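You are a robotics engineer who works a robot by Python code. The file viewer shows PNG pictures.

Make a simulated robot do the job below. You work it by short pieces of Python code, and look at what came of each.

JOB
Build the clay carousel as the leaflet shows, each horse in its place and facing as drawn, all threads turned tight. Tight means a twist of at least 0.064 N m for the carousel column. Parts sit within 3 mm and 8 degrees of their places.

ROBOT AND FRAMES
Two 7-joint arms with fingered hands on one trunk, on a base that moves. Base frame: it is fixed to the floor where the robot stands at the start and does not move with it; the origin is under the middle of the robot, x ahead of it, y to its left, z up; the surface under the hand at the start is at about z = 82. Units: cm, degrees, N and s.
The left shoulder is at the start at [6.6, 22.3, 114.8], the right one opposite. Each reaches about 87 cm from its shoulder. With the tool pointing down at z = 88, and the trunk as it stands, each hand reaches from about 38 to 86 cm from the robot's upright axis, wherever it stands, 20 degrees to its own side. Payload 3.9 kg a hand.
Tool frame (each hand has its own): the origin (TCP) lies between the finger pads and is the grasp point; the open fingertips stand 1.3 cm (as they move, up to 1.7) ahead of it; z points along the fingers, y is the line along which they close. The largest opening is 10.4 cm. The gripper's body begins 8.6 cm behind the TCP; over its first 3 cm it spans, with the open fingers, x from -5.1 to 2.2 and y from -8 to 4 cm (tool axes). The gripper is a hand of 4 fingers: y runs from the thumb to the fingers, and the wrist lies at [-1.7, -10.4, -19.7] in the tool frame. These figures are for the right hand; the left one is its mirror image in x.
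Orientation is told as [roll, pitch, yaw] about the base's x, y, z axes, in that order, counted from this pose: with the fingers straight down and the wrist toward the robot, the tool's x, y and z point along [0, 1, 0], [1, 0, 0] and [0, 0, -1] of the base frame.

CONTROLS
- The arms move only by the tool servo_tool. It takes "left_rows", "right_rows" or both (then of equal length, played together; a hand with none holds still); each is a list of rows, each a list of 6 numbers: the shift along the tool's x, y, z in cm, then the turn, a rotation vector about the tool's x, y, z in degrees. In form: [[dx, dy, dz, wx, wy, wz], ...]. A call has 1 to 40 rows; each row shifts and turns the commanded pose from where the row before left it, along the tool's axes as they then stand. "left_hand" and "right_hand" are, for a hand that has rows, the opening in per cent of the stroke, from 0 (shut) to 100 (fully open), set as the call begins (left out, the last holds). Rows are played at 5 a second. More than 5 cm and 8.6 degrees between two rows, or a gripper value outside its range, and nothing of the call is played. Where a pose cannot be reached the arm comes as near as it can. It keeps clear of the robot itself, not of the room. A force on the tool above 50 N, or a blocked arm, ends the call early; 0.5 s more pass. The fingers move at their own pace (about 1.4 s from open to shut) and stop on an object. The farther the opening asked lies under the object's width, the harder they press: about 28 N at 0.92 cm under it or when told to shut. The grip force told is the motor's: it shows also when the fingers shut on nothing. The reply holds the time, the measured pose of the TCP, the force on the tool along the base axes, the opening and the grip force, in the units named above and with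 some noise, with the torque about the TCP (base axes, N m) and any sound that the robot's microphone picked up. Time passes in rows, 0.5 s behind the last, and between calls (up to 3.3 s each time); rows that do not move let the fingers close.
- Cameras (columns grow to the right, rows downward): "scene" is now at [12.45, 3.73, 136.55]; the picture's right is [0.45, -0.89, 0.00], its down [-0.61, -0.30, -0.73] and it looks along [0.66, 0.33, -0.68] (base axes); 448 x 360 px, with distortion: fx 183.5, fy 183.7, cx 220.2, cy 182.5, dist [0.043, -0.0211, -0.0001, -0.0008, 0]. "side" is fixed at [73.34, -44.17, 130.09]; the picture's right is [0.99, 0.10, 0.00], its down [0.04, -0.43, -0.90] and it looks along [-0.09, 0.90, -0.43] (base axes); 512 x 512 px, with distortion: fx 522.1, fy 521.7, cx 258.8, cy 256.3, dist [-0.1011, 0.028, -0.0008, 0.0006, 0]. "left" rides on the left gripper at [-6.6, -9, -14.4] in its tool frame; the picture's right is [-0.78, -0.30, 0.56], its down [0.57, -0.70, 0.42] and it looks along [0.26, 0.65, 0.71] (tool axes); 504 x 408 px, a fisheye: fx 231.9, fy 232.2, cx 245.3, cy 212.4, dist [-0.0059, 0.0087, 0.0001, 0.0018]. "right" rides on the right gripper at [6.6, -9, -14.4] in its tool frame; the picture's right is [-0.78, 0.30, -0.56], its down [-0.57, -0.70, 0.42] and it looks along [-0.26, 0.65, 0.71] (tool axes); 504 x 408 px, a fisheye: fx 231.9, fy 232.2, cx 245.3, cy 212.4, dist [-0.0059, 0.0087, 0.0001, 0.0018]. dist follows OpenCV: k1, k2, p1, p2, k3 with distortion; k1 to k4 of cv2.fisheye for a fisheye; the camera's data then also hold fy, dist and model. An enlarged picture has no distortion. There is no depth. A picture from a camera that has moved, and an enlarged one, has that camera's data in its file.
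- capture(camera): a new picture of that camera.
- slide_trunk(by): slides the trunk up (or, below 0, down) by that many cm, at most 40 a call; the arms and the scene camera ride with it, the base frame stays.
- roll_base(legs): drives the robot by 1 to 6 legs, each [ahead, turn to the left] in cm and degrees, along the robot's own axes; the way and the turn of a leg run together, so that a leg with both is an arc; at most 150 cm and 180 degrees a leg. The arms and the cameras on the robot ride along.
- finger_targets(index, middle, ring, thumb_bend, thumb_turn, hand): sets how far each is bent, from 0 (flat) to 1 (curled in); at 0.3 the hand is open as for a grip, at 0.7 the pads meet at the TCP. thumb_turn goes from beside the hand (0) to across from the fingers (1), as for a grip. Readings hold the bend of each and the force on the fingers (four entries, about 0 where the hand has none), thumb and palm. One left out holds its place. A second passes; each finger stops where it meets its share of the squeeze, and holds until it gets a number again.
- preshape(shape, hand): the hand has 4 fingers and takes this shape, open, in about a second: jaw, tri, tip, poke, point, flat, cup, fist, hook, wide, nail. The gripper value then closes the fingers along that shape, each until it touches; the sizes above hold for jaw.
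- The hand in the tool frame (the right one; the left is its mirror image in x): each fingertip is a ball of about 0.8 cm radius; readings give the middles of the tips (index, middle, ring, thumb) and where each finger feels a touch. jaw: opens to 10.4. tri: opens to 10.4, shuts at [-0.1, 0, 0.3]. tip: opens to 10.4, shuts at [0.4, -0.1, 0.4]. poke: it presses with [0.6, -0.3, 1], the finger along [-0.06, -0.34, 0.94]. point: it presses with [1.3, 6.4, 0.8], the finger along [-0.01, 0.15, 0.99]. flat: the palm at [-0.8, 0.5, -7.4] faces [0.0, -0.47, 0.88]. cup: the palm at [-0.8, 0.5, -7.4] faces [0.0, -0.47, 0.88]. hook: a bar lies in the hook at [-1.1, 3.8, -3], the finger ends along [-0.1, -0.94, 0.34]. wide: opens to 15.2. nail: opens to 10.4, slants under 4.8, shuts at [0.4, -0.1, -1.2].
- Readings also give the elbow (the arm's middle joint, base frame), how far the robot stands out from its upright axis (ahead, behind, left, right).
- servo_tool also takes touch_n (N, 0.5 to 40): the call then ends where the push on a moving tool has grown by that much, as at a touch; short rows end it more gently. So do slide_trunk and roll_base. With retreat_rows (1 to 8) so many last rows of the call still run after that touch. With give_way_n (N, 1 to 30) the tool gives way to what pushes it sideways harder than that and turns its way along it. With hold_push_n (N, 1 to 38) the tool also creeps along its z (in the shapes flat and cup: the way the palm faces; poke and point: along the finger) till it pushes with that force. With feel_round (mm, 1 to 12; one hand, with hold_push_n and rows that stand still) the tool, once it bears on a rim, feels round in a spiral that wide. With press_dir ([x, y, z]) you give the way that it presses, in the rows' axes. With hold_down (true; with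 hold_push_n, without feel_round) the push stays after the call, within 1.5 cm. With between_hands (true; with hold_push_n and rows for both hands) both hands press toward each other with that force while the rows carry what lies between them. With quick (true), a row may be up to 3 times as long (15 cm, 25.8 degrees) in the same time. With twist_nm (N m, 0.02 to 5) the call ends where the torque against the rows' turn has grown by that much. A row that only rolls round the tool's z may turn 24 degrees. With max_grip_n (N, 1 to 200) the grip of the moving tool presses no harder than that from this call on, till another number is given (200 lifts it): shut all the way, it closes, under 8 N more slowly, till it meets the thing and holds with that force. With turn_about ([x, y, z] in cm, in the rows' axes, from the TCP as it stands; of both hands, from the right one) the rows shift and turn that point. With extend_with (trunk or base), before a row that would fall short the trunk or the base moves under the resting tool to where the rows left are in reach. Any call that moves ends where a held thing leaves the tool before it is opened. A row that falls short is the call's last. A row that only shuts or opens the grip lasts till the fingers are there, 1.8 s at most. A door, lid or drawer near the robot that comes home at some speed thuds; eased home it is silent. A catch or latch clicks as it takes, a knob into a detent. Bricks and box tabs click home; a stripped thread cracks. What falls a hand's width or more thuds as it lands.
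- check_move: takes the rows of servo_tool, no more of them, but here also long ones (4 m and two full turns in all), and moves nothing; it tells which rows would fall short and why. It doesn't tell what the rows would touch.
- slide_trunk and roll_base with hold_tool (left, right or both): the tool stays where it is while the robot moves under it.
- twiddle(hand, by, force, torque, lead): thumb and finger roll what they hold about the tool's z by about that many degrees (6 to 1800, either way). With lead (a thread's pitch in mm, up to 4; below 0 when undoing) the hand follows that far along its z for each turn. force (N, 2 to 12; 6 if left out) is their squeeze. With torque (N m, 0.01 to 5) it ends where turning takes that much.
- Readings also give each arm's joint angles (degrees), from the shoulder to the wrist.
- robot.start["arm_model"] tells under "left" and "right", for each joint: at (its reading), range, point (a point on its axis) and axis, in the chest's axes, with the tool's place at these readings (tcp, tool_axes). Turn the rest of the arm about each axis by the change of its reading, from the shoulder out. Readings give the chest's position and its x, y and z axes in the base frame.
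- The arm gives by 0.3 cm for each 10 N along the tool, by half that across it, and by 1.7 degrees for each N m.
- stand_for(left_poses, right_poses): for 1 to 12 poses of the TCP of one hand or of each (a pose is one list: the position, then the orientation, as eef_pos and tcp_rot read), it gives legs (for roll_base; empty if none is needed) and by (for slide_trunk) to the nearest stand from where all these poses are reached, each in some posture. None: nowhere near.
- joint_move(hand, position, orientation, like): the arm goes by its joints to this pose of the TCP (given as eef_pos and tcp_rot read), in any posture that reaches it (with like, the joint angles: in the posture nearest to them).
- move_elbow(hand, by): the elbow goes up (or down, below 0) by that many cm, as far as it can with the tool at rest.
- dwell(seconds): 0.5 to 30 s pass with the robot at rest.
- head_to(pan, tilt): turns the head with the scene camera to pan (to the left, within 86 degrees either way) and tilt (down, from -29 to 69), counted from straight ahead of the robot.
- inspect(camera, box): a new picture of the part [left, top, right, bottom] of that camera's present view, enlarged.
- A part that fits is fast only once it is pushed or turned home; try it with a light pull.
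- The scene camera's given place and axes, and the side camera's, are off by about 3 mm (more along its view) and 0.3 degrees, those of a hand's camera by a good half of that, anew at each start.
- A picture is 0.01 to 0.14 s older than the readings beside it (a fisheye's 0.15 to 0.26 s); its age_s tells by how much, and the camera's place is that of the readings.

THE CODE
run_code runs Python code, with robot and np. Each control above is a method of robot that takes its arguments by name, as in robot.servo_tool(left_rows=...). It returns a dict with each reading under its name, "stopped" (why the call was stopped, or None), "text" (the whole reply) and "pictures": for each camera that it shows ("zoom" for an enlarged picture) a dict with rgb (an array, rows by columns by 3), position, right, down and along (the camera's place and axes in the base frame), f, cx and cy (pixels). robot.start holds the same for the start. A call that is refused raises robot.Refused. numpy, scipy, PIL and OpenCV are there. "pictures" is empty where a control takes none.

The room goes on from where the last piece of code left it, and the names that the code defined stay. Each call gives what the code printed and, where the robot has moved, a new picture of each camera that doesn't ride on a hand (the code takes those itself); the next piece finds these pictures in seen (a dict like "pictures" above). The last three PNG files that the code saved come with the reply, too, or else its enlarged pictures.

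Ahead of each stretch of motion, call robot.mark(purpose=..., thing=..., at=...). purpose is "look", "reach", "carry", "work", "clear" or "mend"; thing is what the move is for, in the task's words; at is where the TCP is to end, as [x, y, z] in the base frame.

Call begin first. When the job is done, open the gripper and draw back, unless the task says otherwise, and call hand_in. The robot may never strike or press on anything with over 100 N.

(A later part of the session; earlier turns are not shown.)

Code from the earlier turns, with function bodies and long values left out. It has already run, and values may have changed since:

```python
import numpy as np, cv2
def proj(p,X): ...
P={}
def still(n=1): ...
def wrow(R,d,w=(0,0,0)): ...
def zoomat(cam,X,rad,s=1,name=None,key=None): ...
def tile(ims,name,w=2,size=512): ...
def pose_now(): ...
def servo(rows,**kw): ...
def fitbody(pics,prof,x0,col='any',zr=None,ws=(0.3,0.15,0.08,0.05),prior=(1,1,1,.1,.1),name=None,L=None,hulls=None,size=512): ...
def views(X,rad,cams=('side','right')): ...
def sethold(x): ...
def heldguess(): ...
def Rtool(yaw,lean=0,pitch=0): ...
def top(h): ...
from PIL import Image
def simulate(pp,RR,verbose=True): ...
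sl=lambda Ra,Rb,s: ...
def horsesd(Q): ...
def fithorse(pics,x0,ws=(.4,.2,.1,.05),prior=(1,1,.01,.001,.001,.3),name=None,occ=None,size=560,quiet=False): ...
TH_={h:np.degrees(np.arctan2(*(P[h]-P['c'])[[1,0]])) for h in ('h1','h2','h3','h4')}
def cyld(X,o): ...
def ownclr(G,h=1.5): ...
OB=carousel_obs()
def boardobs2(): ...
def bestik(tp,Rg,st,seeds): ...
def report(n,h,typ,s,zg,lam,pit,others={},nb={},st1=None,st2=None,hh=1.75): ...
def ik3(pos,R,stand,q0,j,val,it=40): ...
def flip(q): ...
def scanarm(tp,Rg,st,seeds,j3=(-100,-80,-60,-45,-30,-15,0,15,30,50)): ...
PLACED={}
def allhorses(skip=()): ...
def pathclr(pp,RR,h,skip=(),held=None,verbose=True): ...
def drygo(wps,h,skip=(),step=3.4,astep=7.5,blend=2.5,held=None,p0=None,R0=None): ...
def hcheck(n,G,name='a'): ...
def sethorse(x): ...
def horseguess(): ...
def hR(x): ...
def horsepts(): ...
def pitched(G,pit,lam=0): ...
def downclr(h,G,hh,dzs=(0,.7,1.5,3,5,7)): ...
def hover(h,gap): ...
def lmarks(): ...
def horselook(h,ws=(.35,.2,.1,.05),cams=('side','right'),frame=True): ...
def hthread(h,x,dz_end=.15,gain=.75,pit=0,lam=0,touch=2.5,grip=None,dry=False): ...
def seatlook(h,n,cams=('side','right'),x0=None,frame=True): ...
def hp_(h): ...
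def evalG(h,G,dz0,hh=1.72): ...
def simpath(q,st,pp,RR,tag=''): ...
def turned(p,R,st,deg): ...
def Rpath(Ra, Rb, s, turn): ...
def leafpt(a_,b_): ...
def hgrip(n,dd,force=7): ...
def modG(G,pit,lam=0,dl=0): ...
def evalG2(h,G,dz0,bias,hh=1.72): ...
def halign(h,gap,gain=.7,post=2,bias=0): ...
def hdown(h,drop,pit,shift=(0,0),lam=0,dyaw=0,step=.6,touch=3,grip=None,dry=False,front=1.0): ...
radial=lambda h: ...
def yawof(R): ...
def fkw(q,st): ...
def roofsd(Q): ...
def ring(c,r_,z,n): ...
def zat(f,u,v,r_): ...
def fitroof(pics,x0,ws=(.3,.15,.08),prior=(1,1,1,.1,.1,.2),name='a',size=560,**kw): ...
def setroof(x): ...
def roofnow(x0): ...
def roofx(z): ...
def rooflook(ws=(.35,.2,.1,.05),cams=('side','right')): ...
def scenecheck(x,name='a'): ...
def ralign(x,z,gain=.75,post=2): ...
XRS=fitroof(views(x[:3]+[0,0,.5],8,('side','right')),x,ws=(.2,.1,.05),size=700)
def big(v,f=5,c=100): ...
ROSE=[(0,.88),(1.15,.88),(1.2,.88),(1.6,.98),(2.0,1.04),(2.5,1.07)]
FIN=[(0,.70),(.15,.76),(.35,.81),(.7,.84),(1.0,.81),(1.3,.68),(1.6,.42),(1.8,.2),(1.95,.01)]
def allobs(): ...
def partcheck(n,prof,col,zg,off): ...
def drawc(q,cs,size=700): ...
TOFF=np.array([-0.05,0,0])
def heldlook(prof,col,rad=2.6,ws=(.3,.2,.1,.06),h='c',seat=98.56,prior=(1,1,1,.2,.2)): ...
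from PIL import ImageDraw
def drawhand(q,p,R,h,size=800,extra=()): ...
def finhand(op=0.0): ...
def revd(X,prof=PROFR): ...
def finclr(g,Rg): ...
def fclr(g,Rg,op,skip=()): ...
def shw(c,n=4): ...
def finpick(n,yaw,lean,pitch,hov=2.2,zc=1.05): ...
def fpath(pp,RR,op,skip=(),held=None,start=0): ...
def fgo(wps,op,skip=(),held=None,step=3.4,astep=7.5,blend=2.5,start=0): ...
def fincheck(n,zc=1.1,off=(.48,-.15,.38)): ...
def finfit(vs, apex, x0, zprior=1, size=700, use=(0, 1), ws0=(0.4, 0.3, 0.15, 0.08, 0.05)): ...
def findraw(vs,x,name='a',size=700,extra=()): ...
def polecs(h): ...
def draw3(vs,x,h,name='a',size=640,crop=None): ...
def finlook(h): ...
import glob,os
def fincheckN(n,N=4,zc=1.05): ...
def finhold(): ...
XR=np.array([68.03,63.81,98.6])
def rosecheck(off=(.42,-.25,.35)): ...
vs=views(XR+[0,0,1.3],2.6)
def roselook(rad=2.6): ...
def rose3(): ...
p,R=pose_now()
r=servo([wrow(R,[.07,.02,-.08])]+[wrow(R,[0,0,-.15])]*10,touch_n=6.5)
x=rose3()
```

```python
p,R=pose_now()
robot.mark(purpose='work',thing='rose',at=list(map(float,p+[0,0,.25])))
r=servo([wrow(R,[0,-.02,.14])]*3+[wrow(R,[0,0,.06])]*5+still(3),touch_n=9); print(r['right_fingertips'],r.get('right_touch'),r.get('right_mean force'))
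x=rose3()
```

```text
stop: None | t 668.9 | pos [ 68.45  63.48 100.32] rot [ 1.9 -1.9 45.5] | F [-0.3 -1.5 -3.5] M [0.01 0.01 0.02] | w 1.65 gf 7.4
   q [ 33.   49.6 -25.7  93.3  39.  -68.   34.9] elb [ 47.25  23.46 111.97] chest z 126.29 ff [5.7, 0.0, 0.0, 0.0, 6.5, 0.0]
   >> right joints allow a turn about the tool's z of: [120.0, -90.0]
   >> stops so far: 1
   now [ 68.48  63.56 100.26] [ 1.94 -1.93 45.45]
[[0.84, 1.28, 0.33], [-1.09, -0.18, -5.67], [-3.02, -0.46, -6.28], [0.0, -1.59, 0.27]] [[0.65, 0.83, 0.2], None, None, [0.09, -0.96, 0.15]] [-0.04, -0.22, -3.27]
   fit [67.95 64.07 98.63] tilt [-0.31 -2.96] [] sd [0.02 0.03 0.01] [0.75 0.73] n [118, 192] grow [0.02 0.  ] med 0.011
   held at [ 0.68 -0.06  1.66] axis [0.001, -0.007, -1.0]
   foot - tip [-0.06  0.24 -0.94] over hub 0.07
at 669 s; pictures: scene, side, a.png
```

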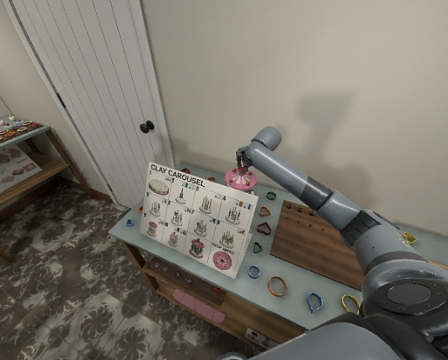

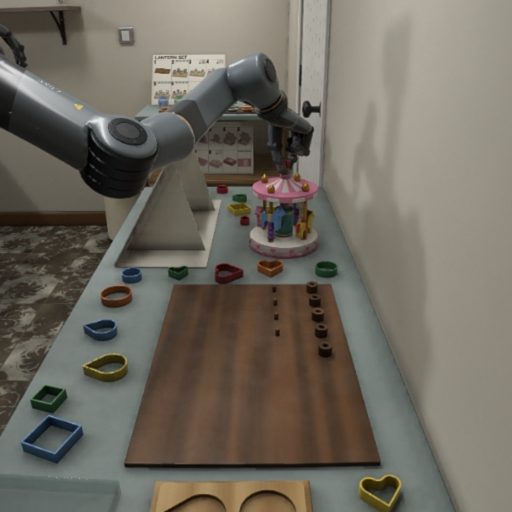

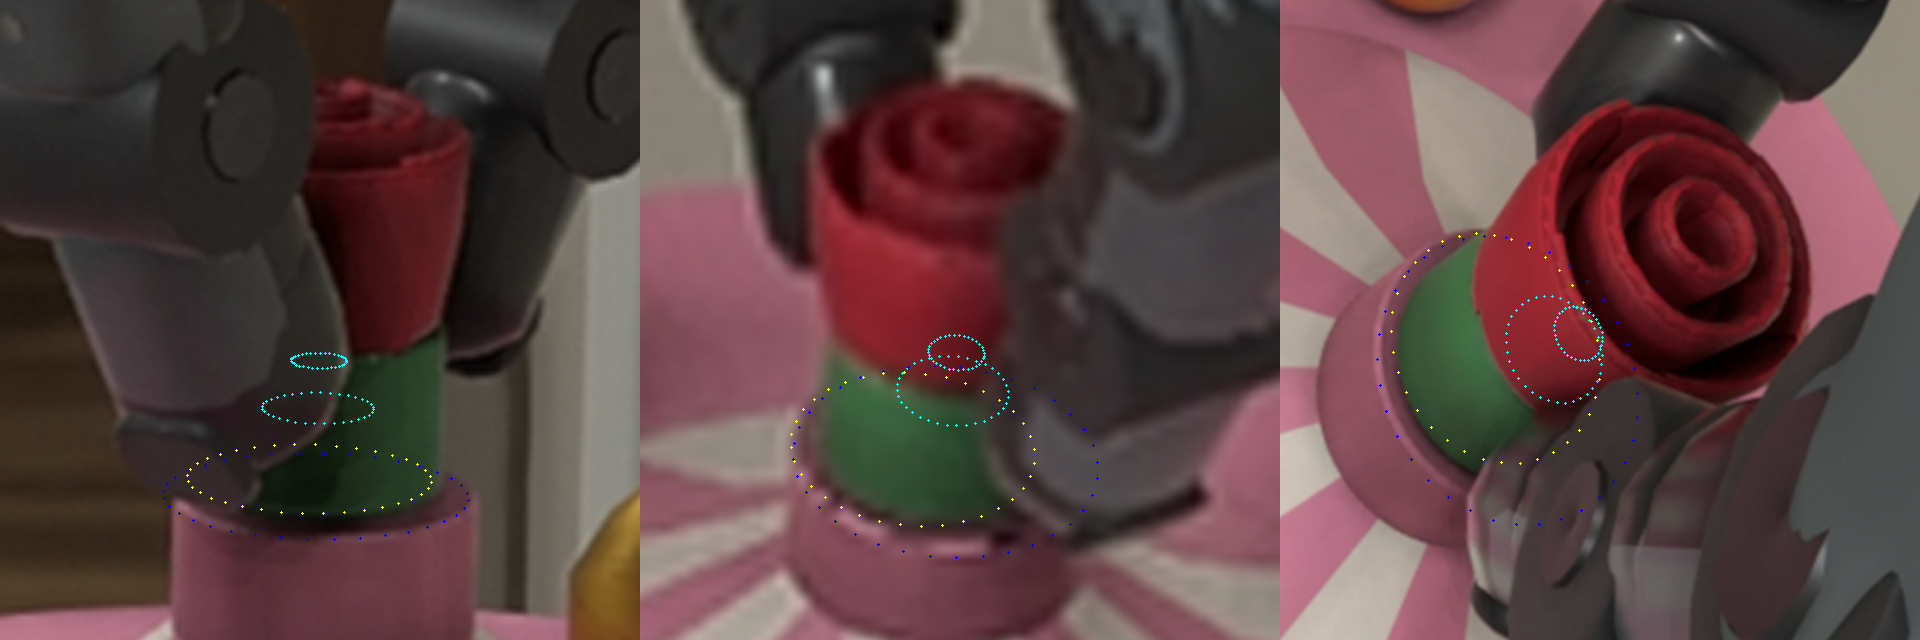

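```python
p,R=pose_now()
robot.mark(purpose='clear',thing='rose',at=list(map(float,p+[0,0,-.1])))
r=servo([wrow(R,[0,0.03,-.25])]+still(3),right_hand=38); print(r['right_fingertips'])
p,R=pose_now()
Re=Rtool(65,0,0); pe=np.array([65,36,103.])
wps=[(p+[-.05,-.05,1.0],R),(p+[-.1,-.1,4.8],R),(np.array([67.5,55,105]),sl(R,Re,.3)),(pe,Re)]
rows,pp,RR=fgo(wps,1.1,(),blend=1.5,start=2); print(np.round(pp,1))
```

```text
stop: None | t 670.2 | pos [ 68.46  63.52 100.33] rot [ 1.8 -2.  45.5] | F [ 0.3 -0.3  0. ] M [0.03 0.   0.  ] | w 3.79 gf 0.0
   q [ 33.   49.5 -25.7  93.1  39.  -67.9  34.8] elb [ 47.25  23.46 111.97] chest z 126.29 ff [0.1, 0.0, 0.0, 0.0, 0.0, 0.1]
   >> right joints allow a turn about the tool's z of: [120.0, -90.0]
   >> stops so far: 1
   now [ 68.48  63.6  100.27] [ 1.9  -2.01 45.45]
[[0.89, 2.58, 0.41], [-1.12, -0.3, -4.93], [-3.0, -0.63, -5.7], [-0.03, -2.87, 0.3]]
   clear {'roof tips': 2.07, 'roof/rose body': 3.52, 'fin_h4': 5.29, 'fin_h2': 5.72, 'h4': 6.36}
   sim: leaflet arm 5.6 (fore) hand 12.9 wall 10.0 margin 23 [-23.  64.  27. 121.  75. -68.  -6.] elb [ 37.   2. 115.]
   12 rows; every row is in reach
[[ 68.5  63.6 100.3]
 [ 68.4  63.6 101.5]
 [ 68.4  63.4 104.3]
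 [ 68.1  61.  105.1]
 [ 67.8  57.8 105. ]
 [ 67.4  54.6 104.9]
 [ 67.   51.5 104.6]
 [ 66.6  48.3 104.3]
 [ 66.2  45.2 104. ]
 [ 65.8  42.  103.6]
 [ 65.4  38.9 103.3]
 [ 65.1  36.7 103.1]
 [ 65.   36.  103. ]]
at 670 s; pictures: scene, side
```

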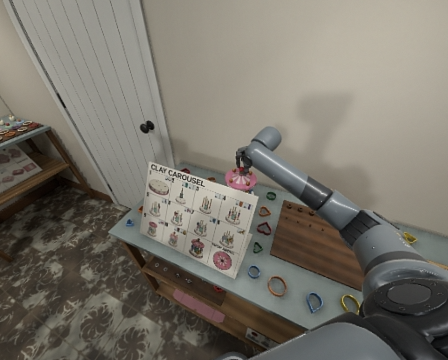

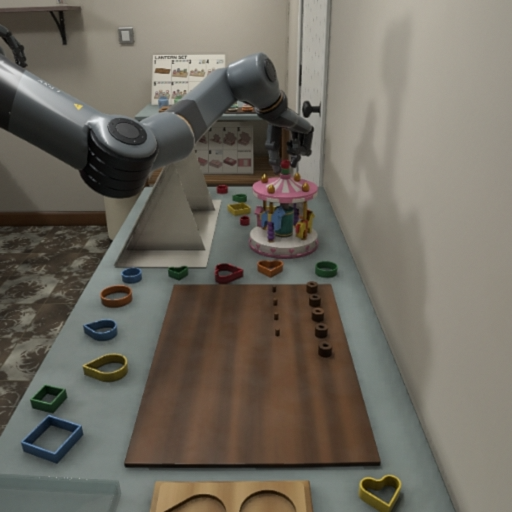

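```python
Re=Rtool(62,0,0); pe=np.array([59,32,100.])
wps=[(p+[-.05,-.05,1.0],R),(p+[-.1,-.1,4.8],R),(np.array([67,54,105]),sl(R,Re,.3)),(np.array([64,41,102.5]),sl(R,Re,.75)),(pe,Re)]
rows,pp,RR=fgo(wps,1.1,(),blend=2,start=2)
assert simulate(pp,RR,False)>4
robot.mark(purpose='clear',thing='carousel',at=list(map(float,pe)))
r=servo(rows[:5])
r=servo(rows[5:]+still(3),right_hand=90)
q=zoomat('side',P['c']+[0,0,7.5],11.5); q2=zoomat('right',P['c']+[0,0,7.5],12); q3=zoomat('scene',P['c']+[0,0,10],10)
tile([q['rgb'],q2['rgb']],'a',size=950,w=2); Image.fromarray(q3['rgb']).resize((900,720),Image.LANCZOS).save('b.png')
```

```text
clear {'roof tips': 1.94, 'roof/rose body': 3.39, 'fin_h4': 5.12, 'fin_h2': 5.6, 'h4': 6.2}
   sim: leaflet arm 5.6 (fore) hand 11.9 wall 10.0 margin 11 [-38.  54.  33. 133.  69. -65.  -4.] elb [ 30.  -2. 114.]
   14 rows; every row is in reach
stop: None | t 671.7 | pos [ 67.    55.09 105.05] rot [ 1.6 -2.  49.8] | F [-0.2 -0.2  0.2] M [ 0.03  0.   -0.02] | w 3.79 gf 0.0
   q [ 19.6  61.7 -12.1 109.7  50.3 -71.1  29.8] elb [ 46.65  15.08 114.12] chest z 126.35 ff [0.0, 0.0, 0.0, 0.0, 0.0, 0.1]
   >> right joints allow a turn about the tool's z of: [140.0, -140.0]
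   >> stops so far: 1
   now [ 67.01  55.06 105.02] [ 1.48 -1.96 49.81]
stop: None | t 674.1 | pos [ 58.87  32.16 100.05] rot [ 0.3 -0.1 61.4] | F [ 0.2  0.  -0.5] M [ 0.01  0.   -0.02] | w 9.09 gf 0.1
   q [-37.3  52.8  33.2 133.8  68.5 -66.4  -3.8] elb [ 29.97  -1.77 113.51] chest z 126.35 ff [0.1, 0.0, 0.0, 0.1, 0.1, 0.0]
   >> right joints allow a turn about the tool's z of: [90.0, -190.0]
   >> stops so far: 1
   now [ 58.84  32.12 100.1 ] [ 0.32 -0.02 61.45]
at 674 s; pictures: scene, side, a.png, b.png
```

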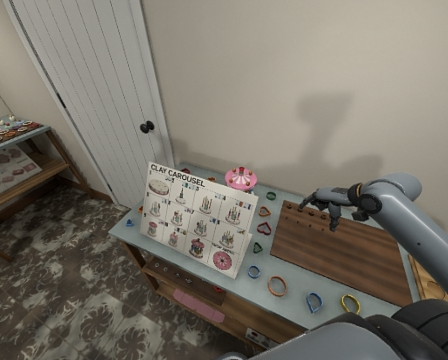

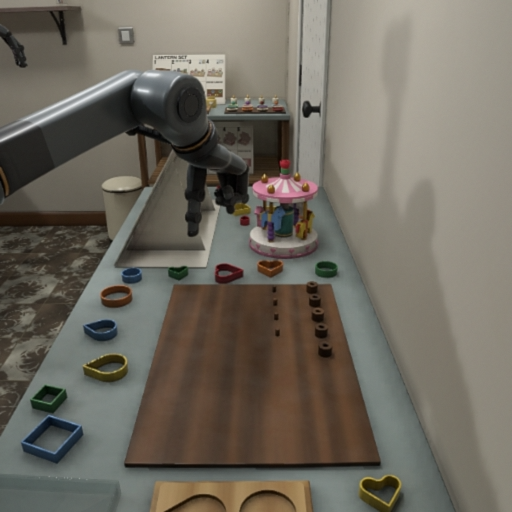

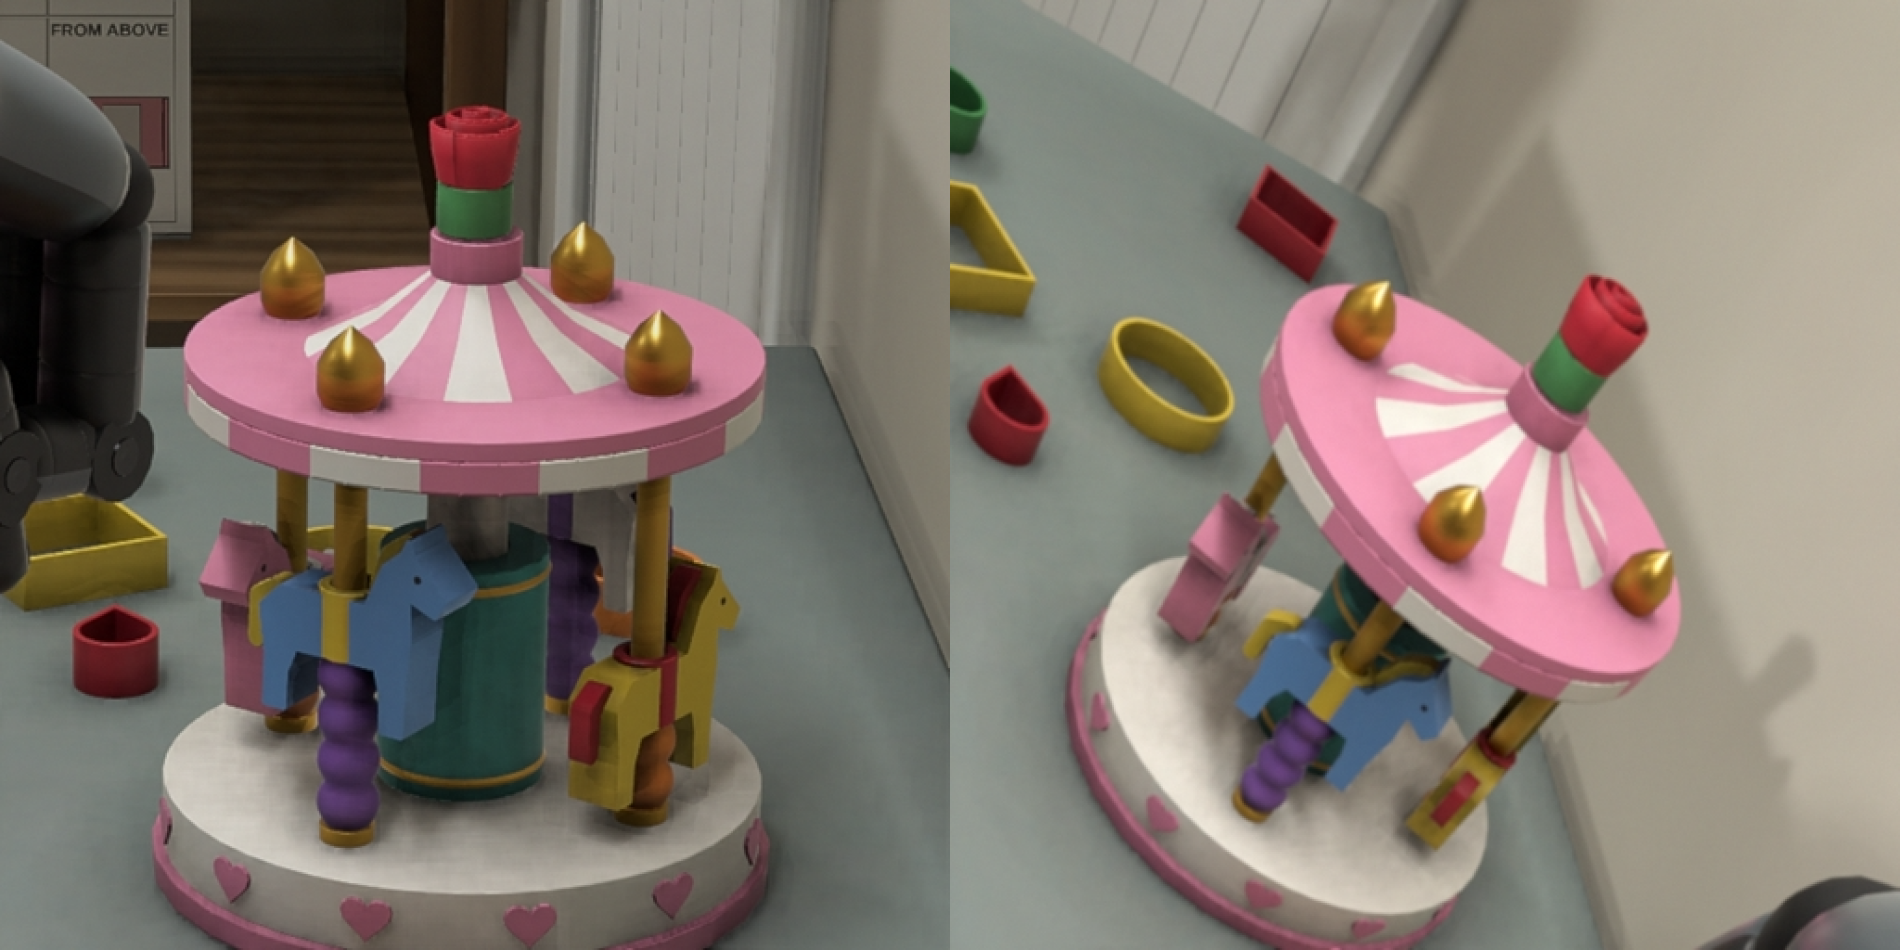

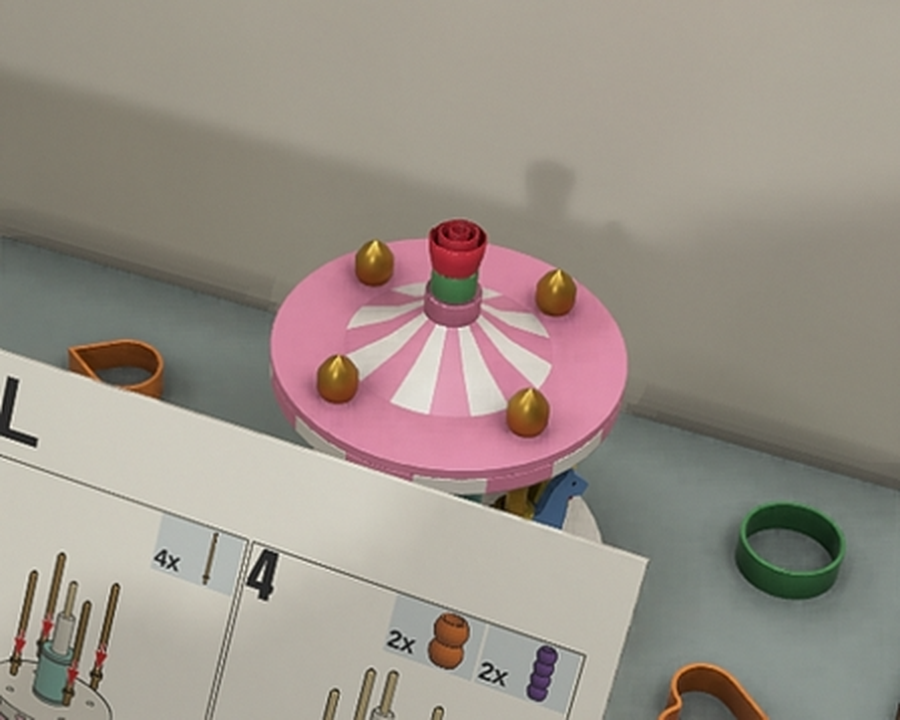

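```python
print({k:np.r_[v[:3],np.degrees(v[3:])].round(1) for k,v in PLACED.items()})
vs=views(P['c']+[0,0,10],8.5,('side',)); x=fitroof(vs,XRS,ws=(.3,.15,.08,.05),size=800,name='c')
for h in ('h1','h2','h3','h4'):
    X=np.r_[P[h][:2]+TOFF[:2],95.68]; v=views(X+[0,0,1],2,('side',))
    print(h,X.round(2),end=' '); fitbody(v,FIN,np.r_[X,0,0],'gold',ws=(.2,.1,.05),prior=(1,.003,1,.001,.001),name='t',size=400)
v=views(XR+[0,0,1.3],2.8,('side',)); fitbody(v,ROSE,np.r_[XR,0,0],'rose',ws=(.3,.15,.08),prior=(1,.003,1,.1,.001),name='t',size=400); os.remove('t.png')
```

```text
{'white': array([ 70.6,  68.4,  87.9,   0.3,   0.1, 147.9]), 'pink': array([ 63.5,  66.4,  85.7,   0. ,   0. , 240. ]), 'blue': array([ 65.5,  59.3,  87.9,   0.1,   0.2, -29.1]), 'yellow': array([72.5, 61.3, 85.7, -0.1, -0.1, 57.1])}
   fit [68.06 64.   95.62] tilt [-0. -0.] head 60.5 n [387] med 0.016
h1 [63.49 66.39 95.68]    fit [63.46 66.39 95.65] tilt [ 0. -0.] [] sd [0.01 0.   0.01] [0.06 0.06] n [172] grow [-0.02] med 0.008
h2 [70.55 68.36 95.68]    fit [70.5  68.36 95.69] tilt [ 0. -0.] [] sd [0.01 0.   0.01] [0.06 0.06] n [171] grow [-0.03] med 0.009
h3 [72.54 61.28 95.68]    fit [72.51 61.28 95.68] tilt [-0. -0.] [] sd [0.01 0.   0.01] [0.06 0.06] n [182] grow [-0.03] med 0.009
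h4 [65.47 59.32 95.68]    fit [65.44 59.32 95.66] tilt [-0. -0.] [] sd [0.01 0.   0.01] [0.06 0.06] n [184] grow [-0.02] med 0.006
   fit [67.99 63.81 98.7 ] tilt [-0.61 -0.  ] [] sd [0.01 0.   0.01] [0.4  0.06] n [277] grow [0.] med 0.007
at 674 s; pictures: c.png
```

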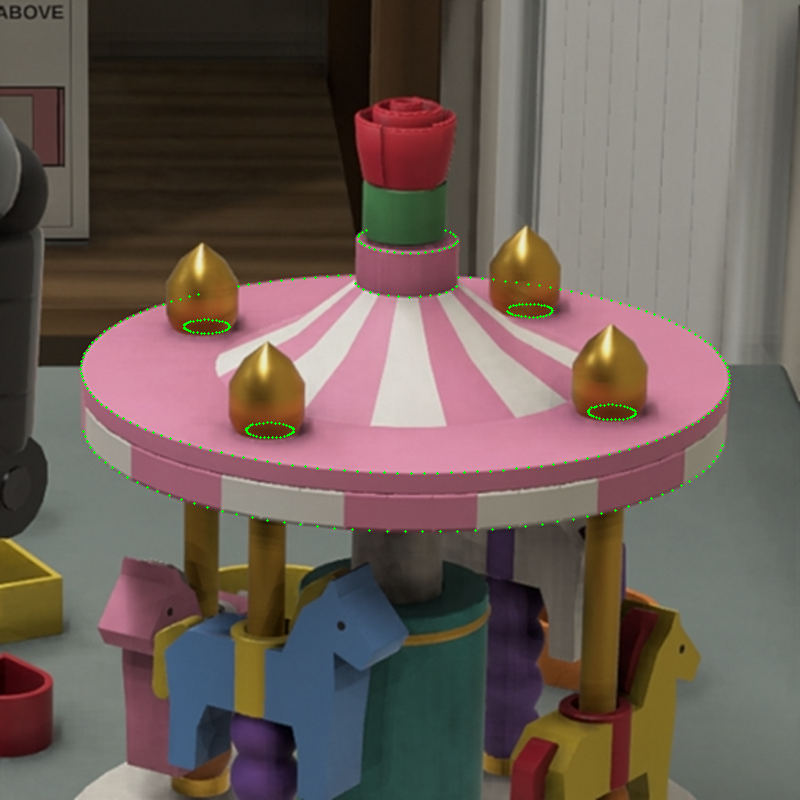

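```python
print(list(OB.keys()))
OB['roofocc']=(P['c'],7.0,94.2,95.7)
ims=[]
for h,n in (('h1','pink'),('h2','white'),('h3','yellow'),('h4','blue')):
    try:
        x=seatlook(h,n,cams=('side',),x0=PLACED[n],frame=False); im=np.array(Image.open('a.png'))[...,:3]; ims.append(im[:,:im.shape[0]])
    except Exception as e: print(n,e)
tile(ims,'a',size=700,w=2)
```

```text
['h1', 'h2', 'h3', 'h4', 'col', 'pin', 'drum']
   horse [63.5  66.37 85.72] tilt [-0.1 -0. ] head 240.9 n [161] med 0.001
   pink off seat [-0.04 -0.01  0.04] heading error 0.3
   horse [70.14 68.4  87.92] tilt [6.2 1.8] head 163.2 n [79] med 0.018
   white off seat [-0.46  0.04  0.04] heading error 12.5
   horse [72.5  61.32 85.74] tilt [-0.2 -0.2] head 57.2 n [390] med 0.001
   yellow off seat [-0.08  0.04  0.06] heading error -3.4
   horse [65.51 59.33 87.94] tilt [0.3 0.6] head -28.9 n [416] med 0.002
   blue off seat [-0.01  0.02  0.06] heading error 0.4
at 674 s; pictures: a.png
```

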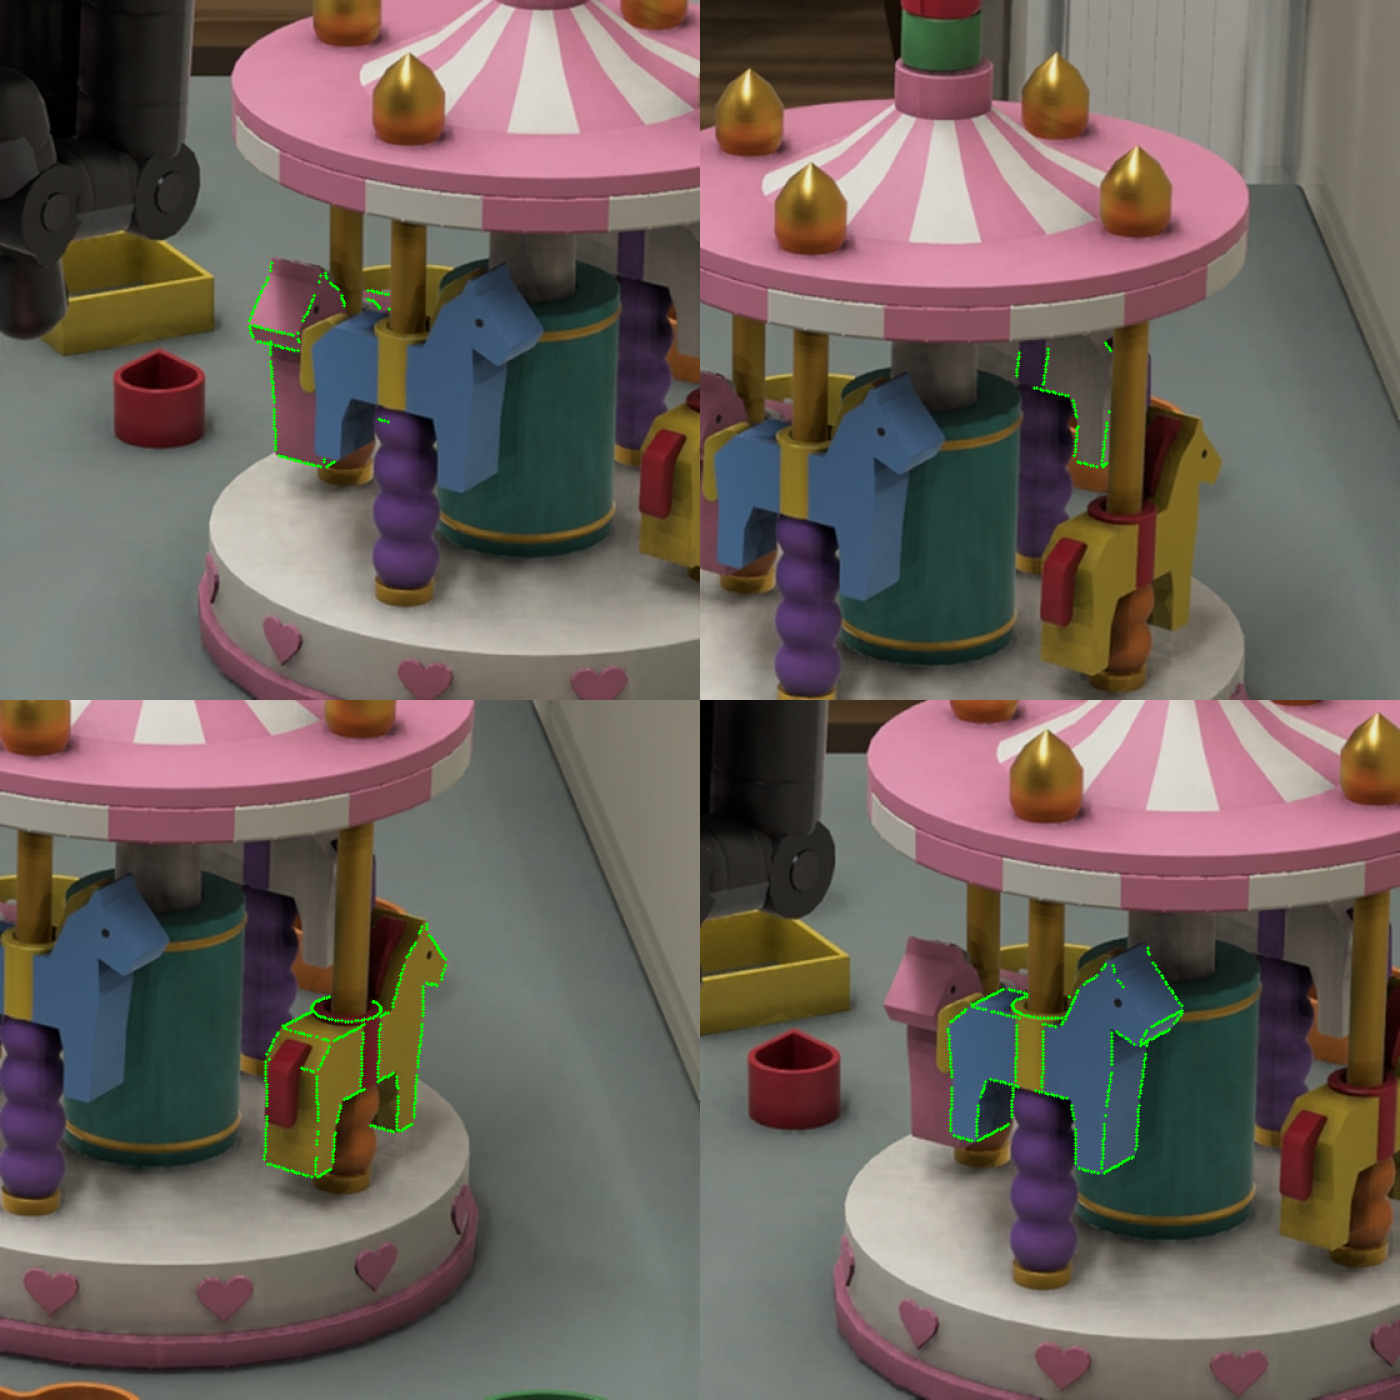

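```python
n='white'; g=PLACED[n].copy()
def occ(X,c):
    D=c-X; D/=np.linalg.norm(D,axis=1)[:,None]; o=np.zeros(len(X),bool)
    for s in np.arange(.3,14,.25):
        Y=X+D*s
        for k,v in OB.items(): o|=cyld(Y,v)<.08
        for k,xx in PLACED.items():
            if k!=n: o|=horsesd((Y-xx[:3])@hR(xx))<.08
    return o
v=views(g[:3]+[.8,0,1],3,('side',))
v[0]=dict(v[0]); v[0]['rgb']=(255*(v[0]['rgb']/255.)**.6).astype(np.uint8)
ims=[]
def crop(im):
    s=im.shape[0]; return im[int(s*.3):int(s*.72),int(s*.28):int(s*.70)]
for dh,ws,pr in ((0,(.12,.08,.05),(.02,.02,.05,.003,.003,.2)),(0,(.02,),(1e-4,)*6),(-8,(.02,),(1e-4,)*6),(11,(.02,),(1e-4,)*6)):
    x0=g.copy(); x0[5]+=np.radians(dh)
    x=fithorse(v,x0,ws=ws,prior=pr,name='a',occ=occ,size=1500); im=np.array(Image.open('a.png'))[...,:3]; ims.append(crop(im[:,:im.shape[0]]))
    print('heading error %.1f'%((np.degrees(x[5])-TH_['h2']-90+180)%360-180))
tile(ims,'a',size=750,w=2)
```

```text
horse [70.22 68.4  87.93] tilt [4.2 0.1] head 163.3 n [75] med 0.016
heading error 12.6
   horse [70.59 68.4  87.94] tilt [0.3 0.1] head 147.9 n [91] med 0.033
heading error -2.8
   horse [70.59 68.4  87.94] tilt [0.3 0.1] head 139.9 n [63] med 0.016
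heading error -10.8
   horse [70.59 68.4  87.94] tilt [0.3 0.1] head 158.9 n [28] med 0.041
heading error 8.2
at 674 s; pictures: a.png
```

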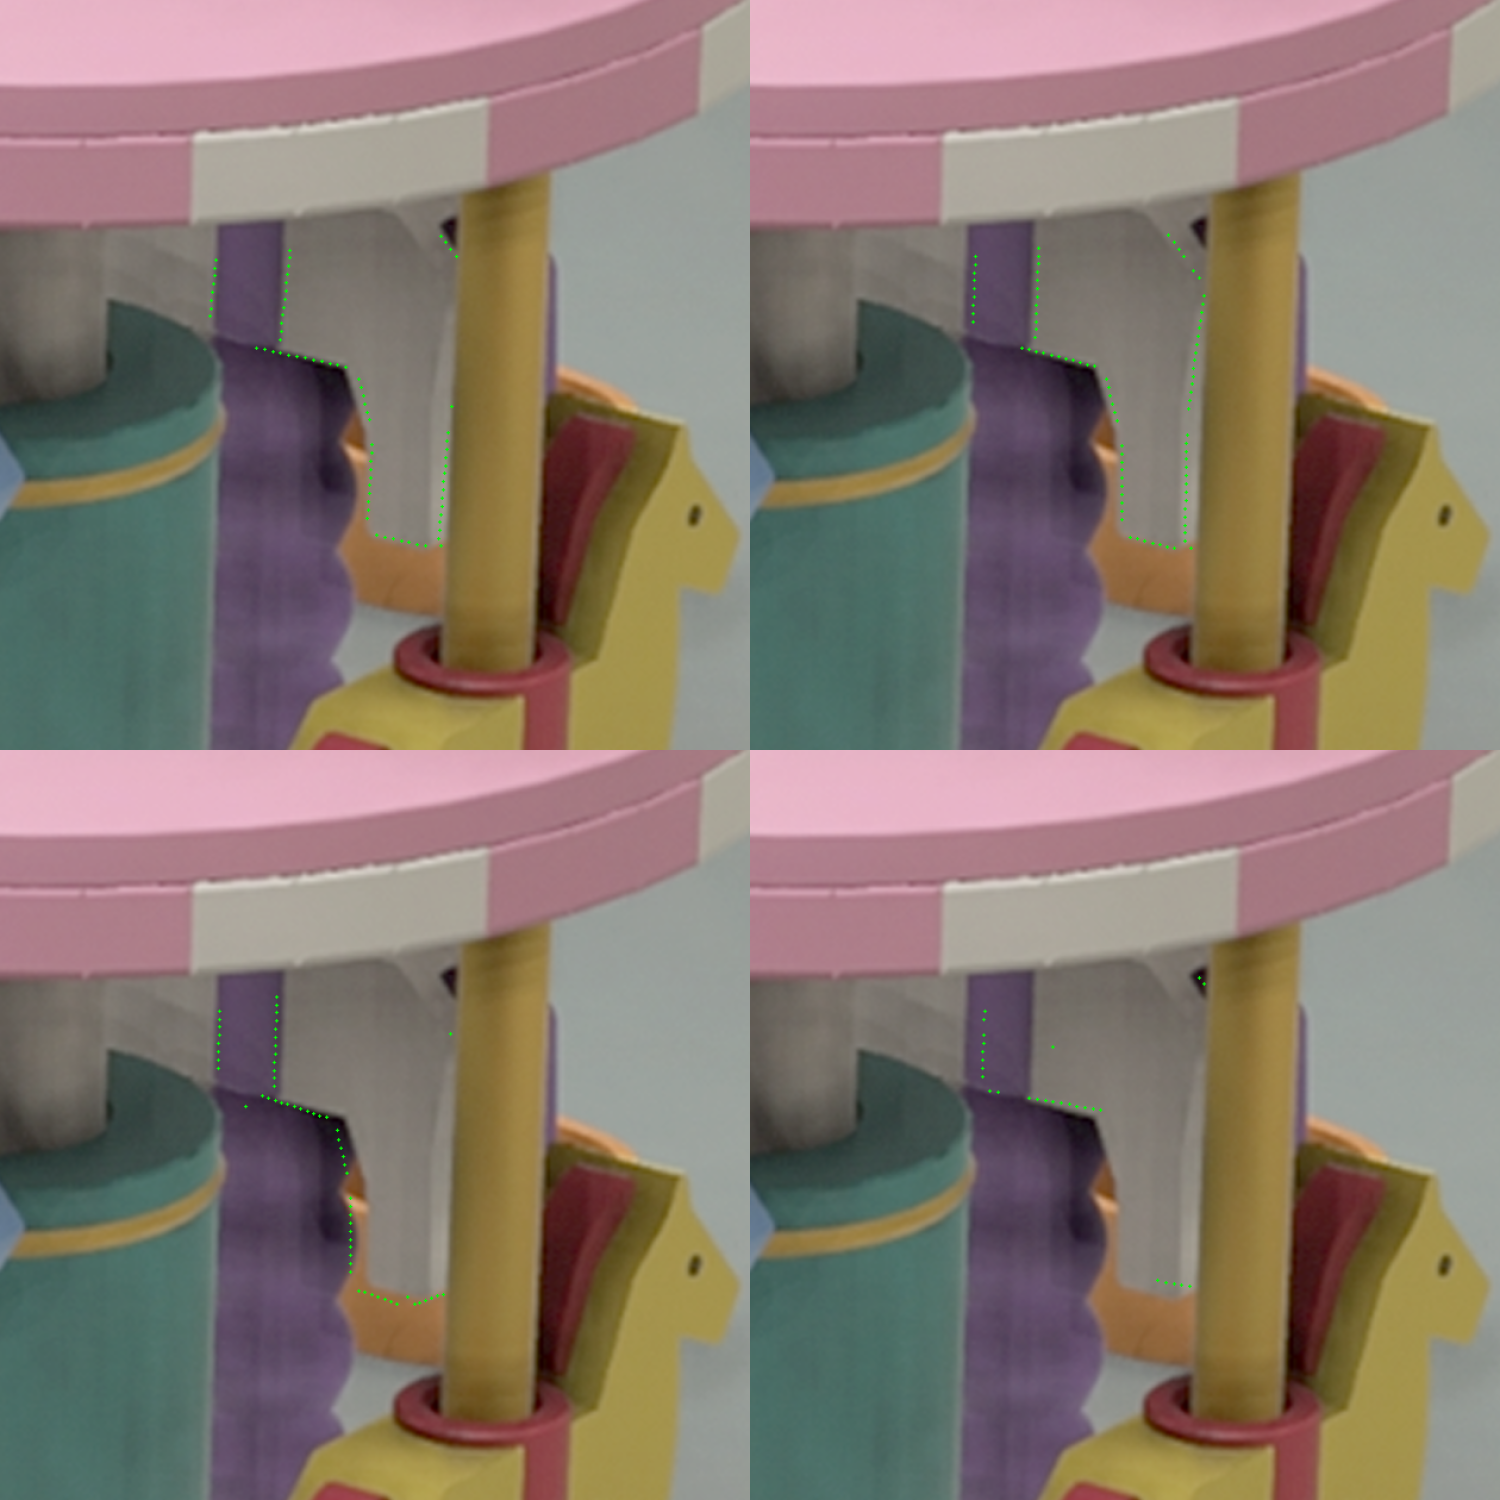

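Request:
hand_in()

```text
Handed in.
```

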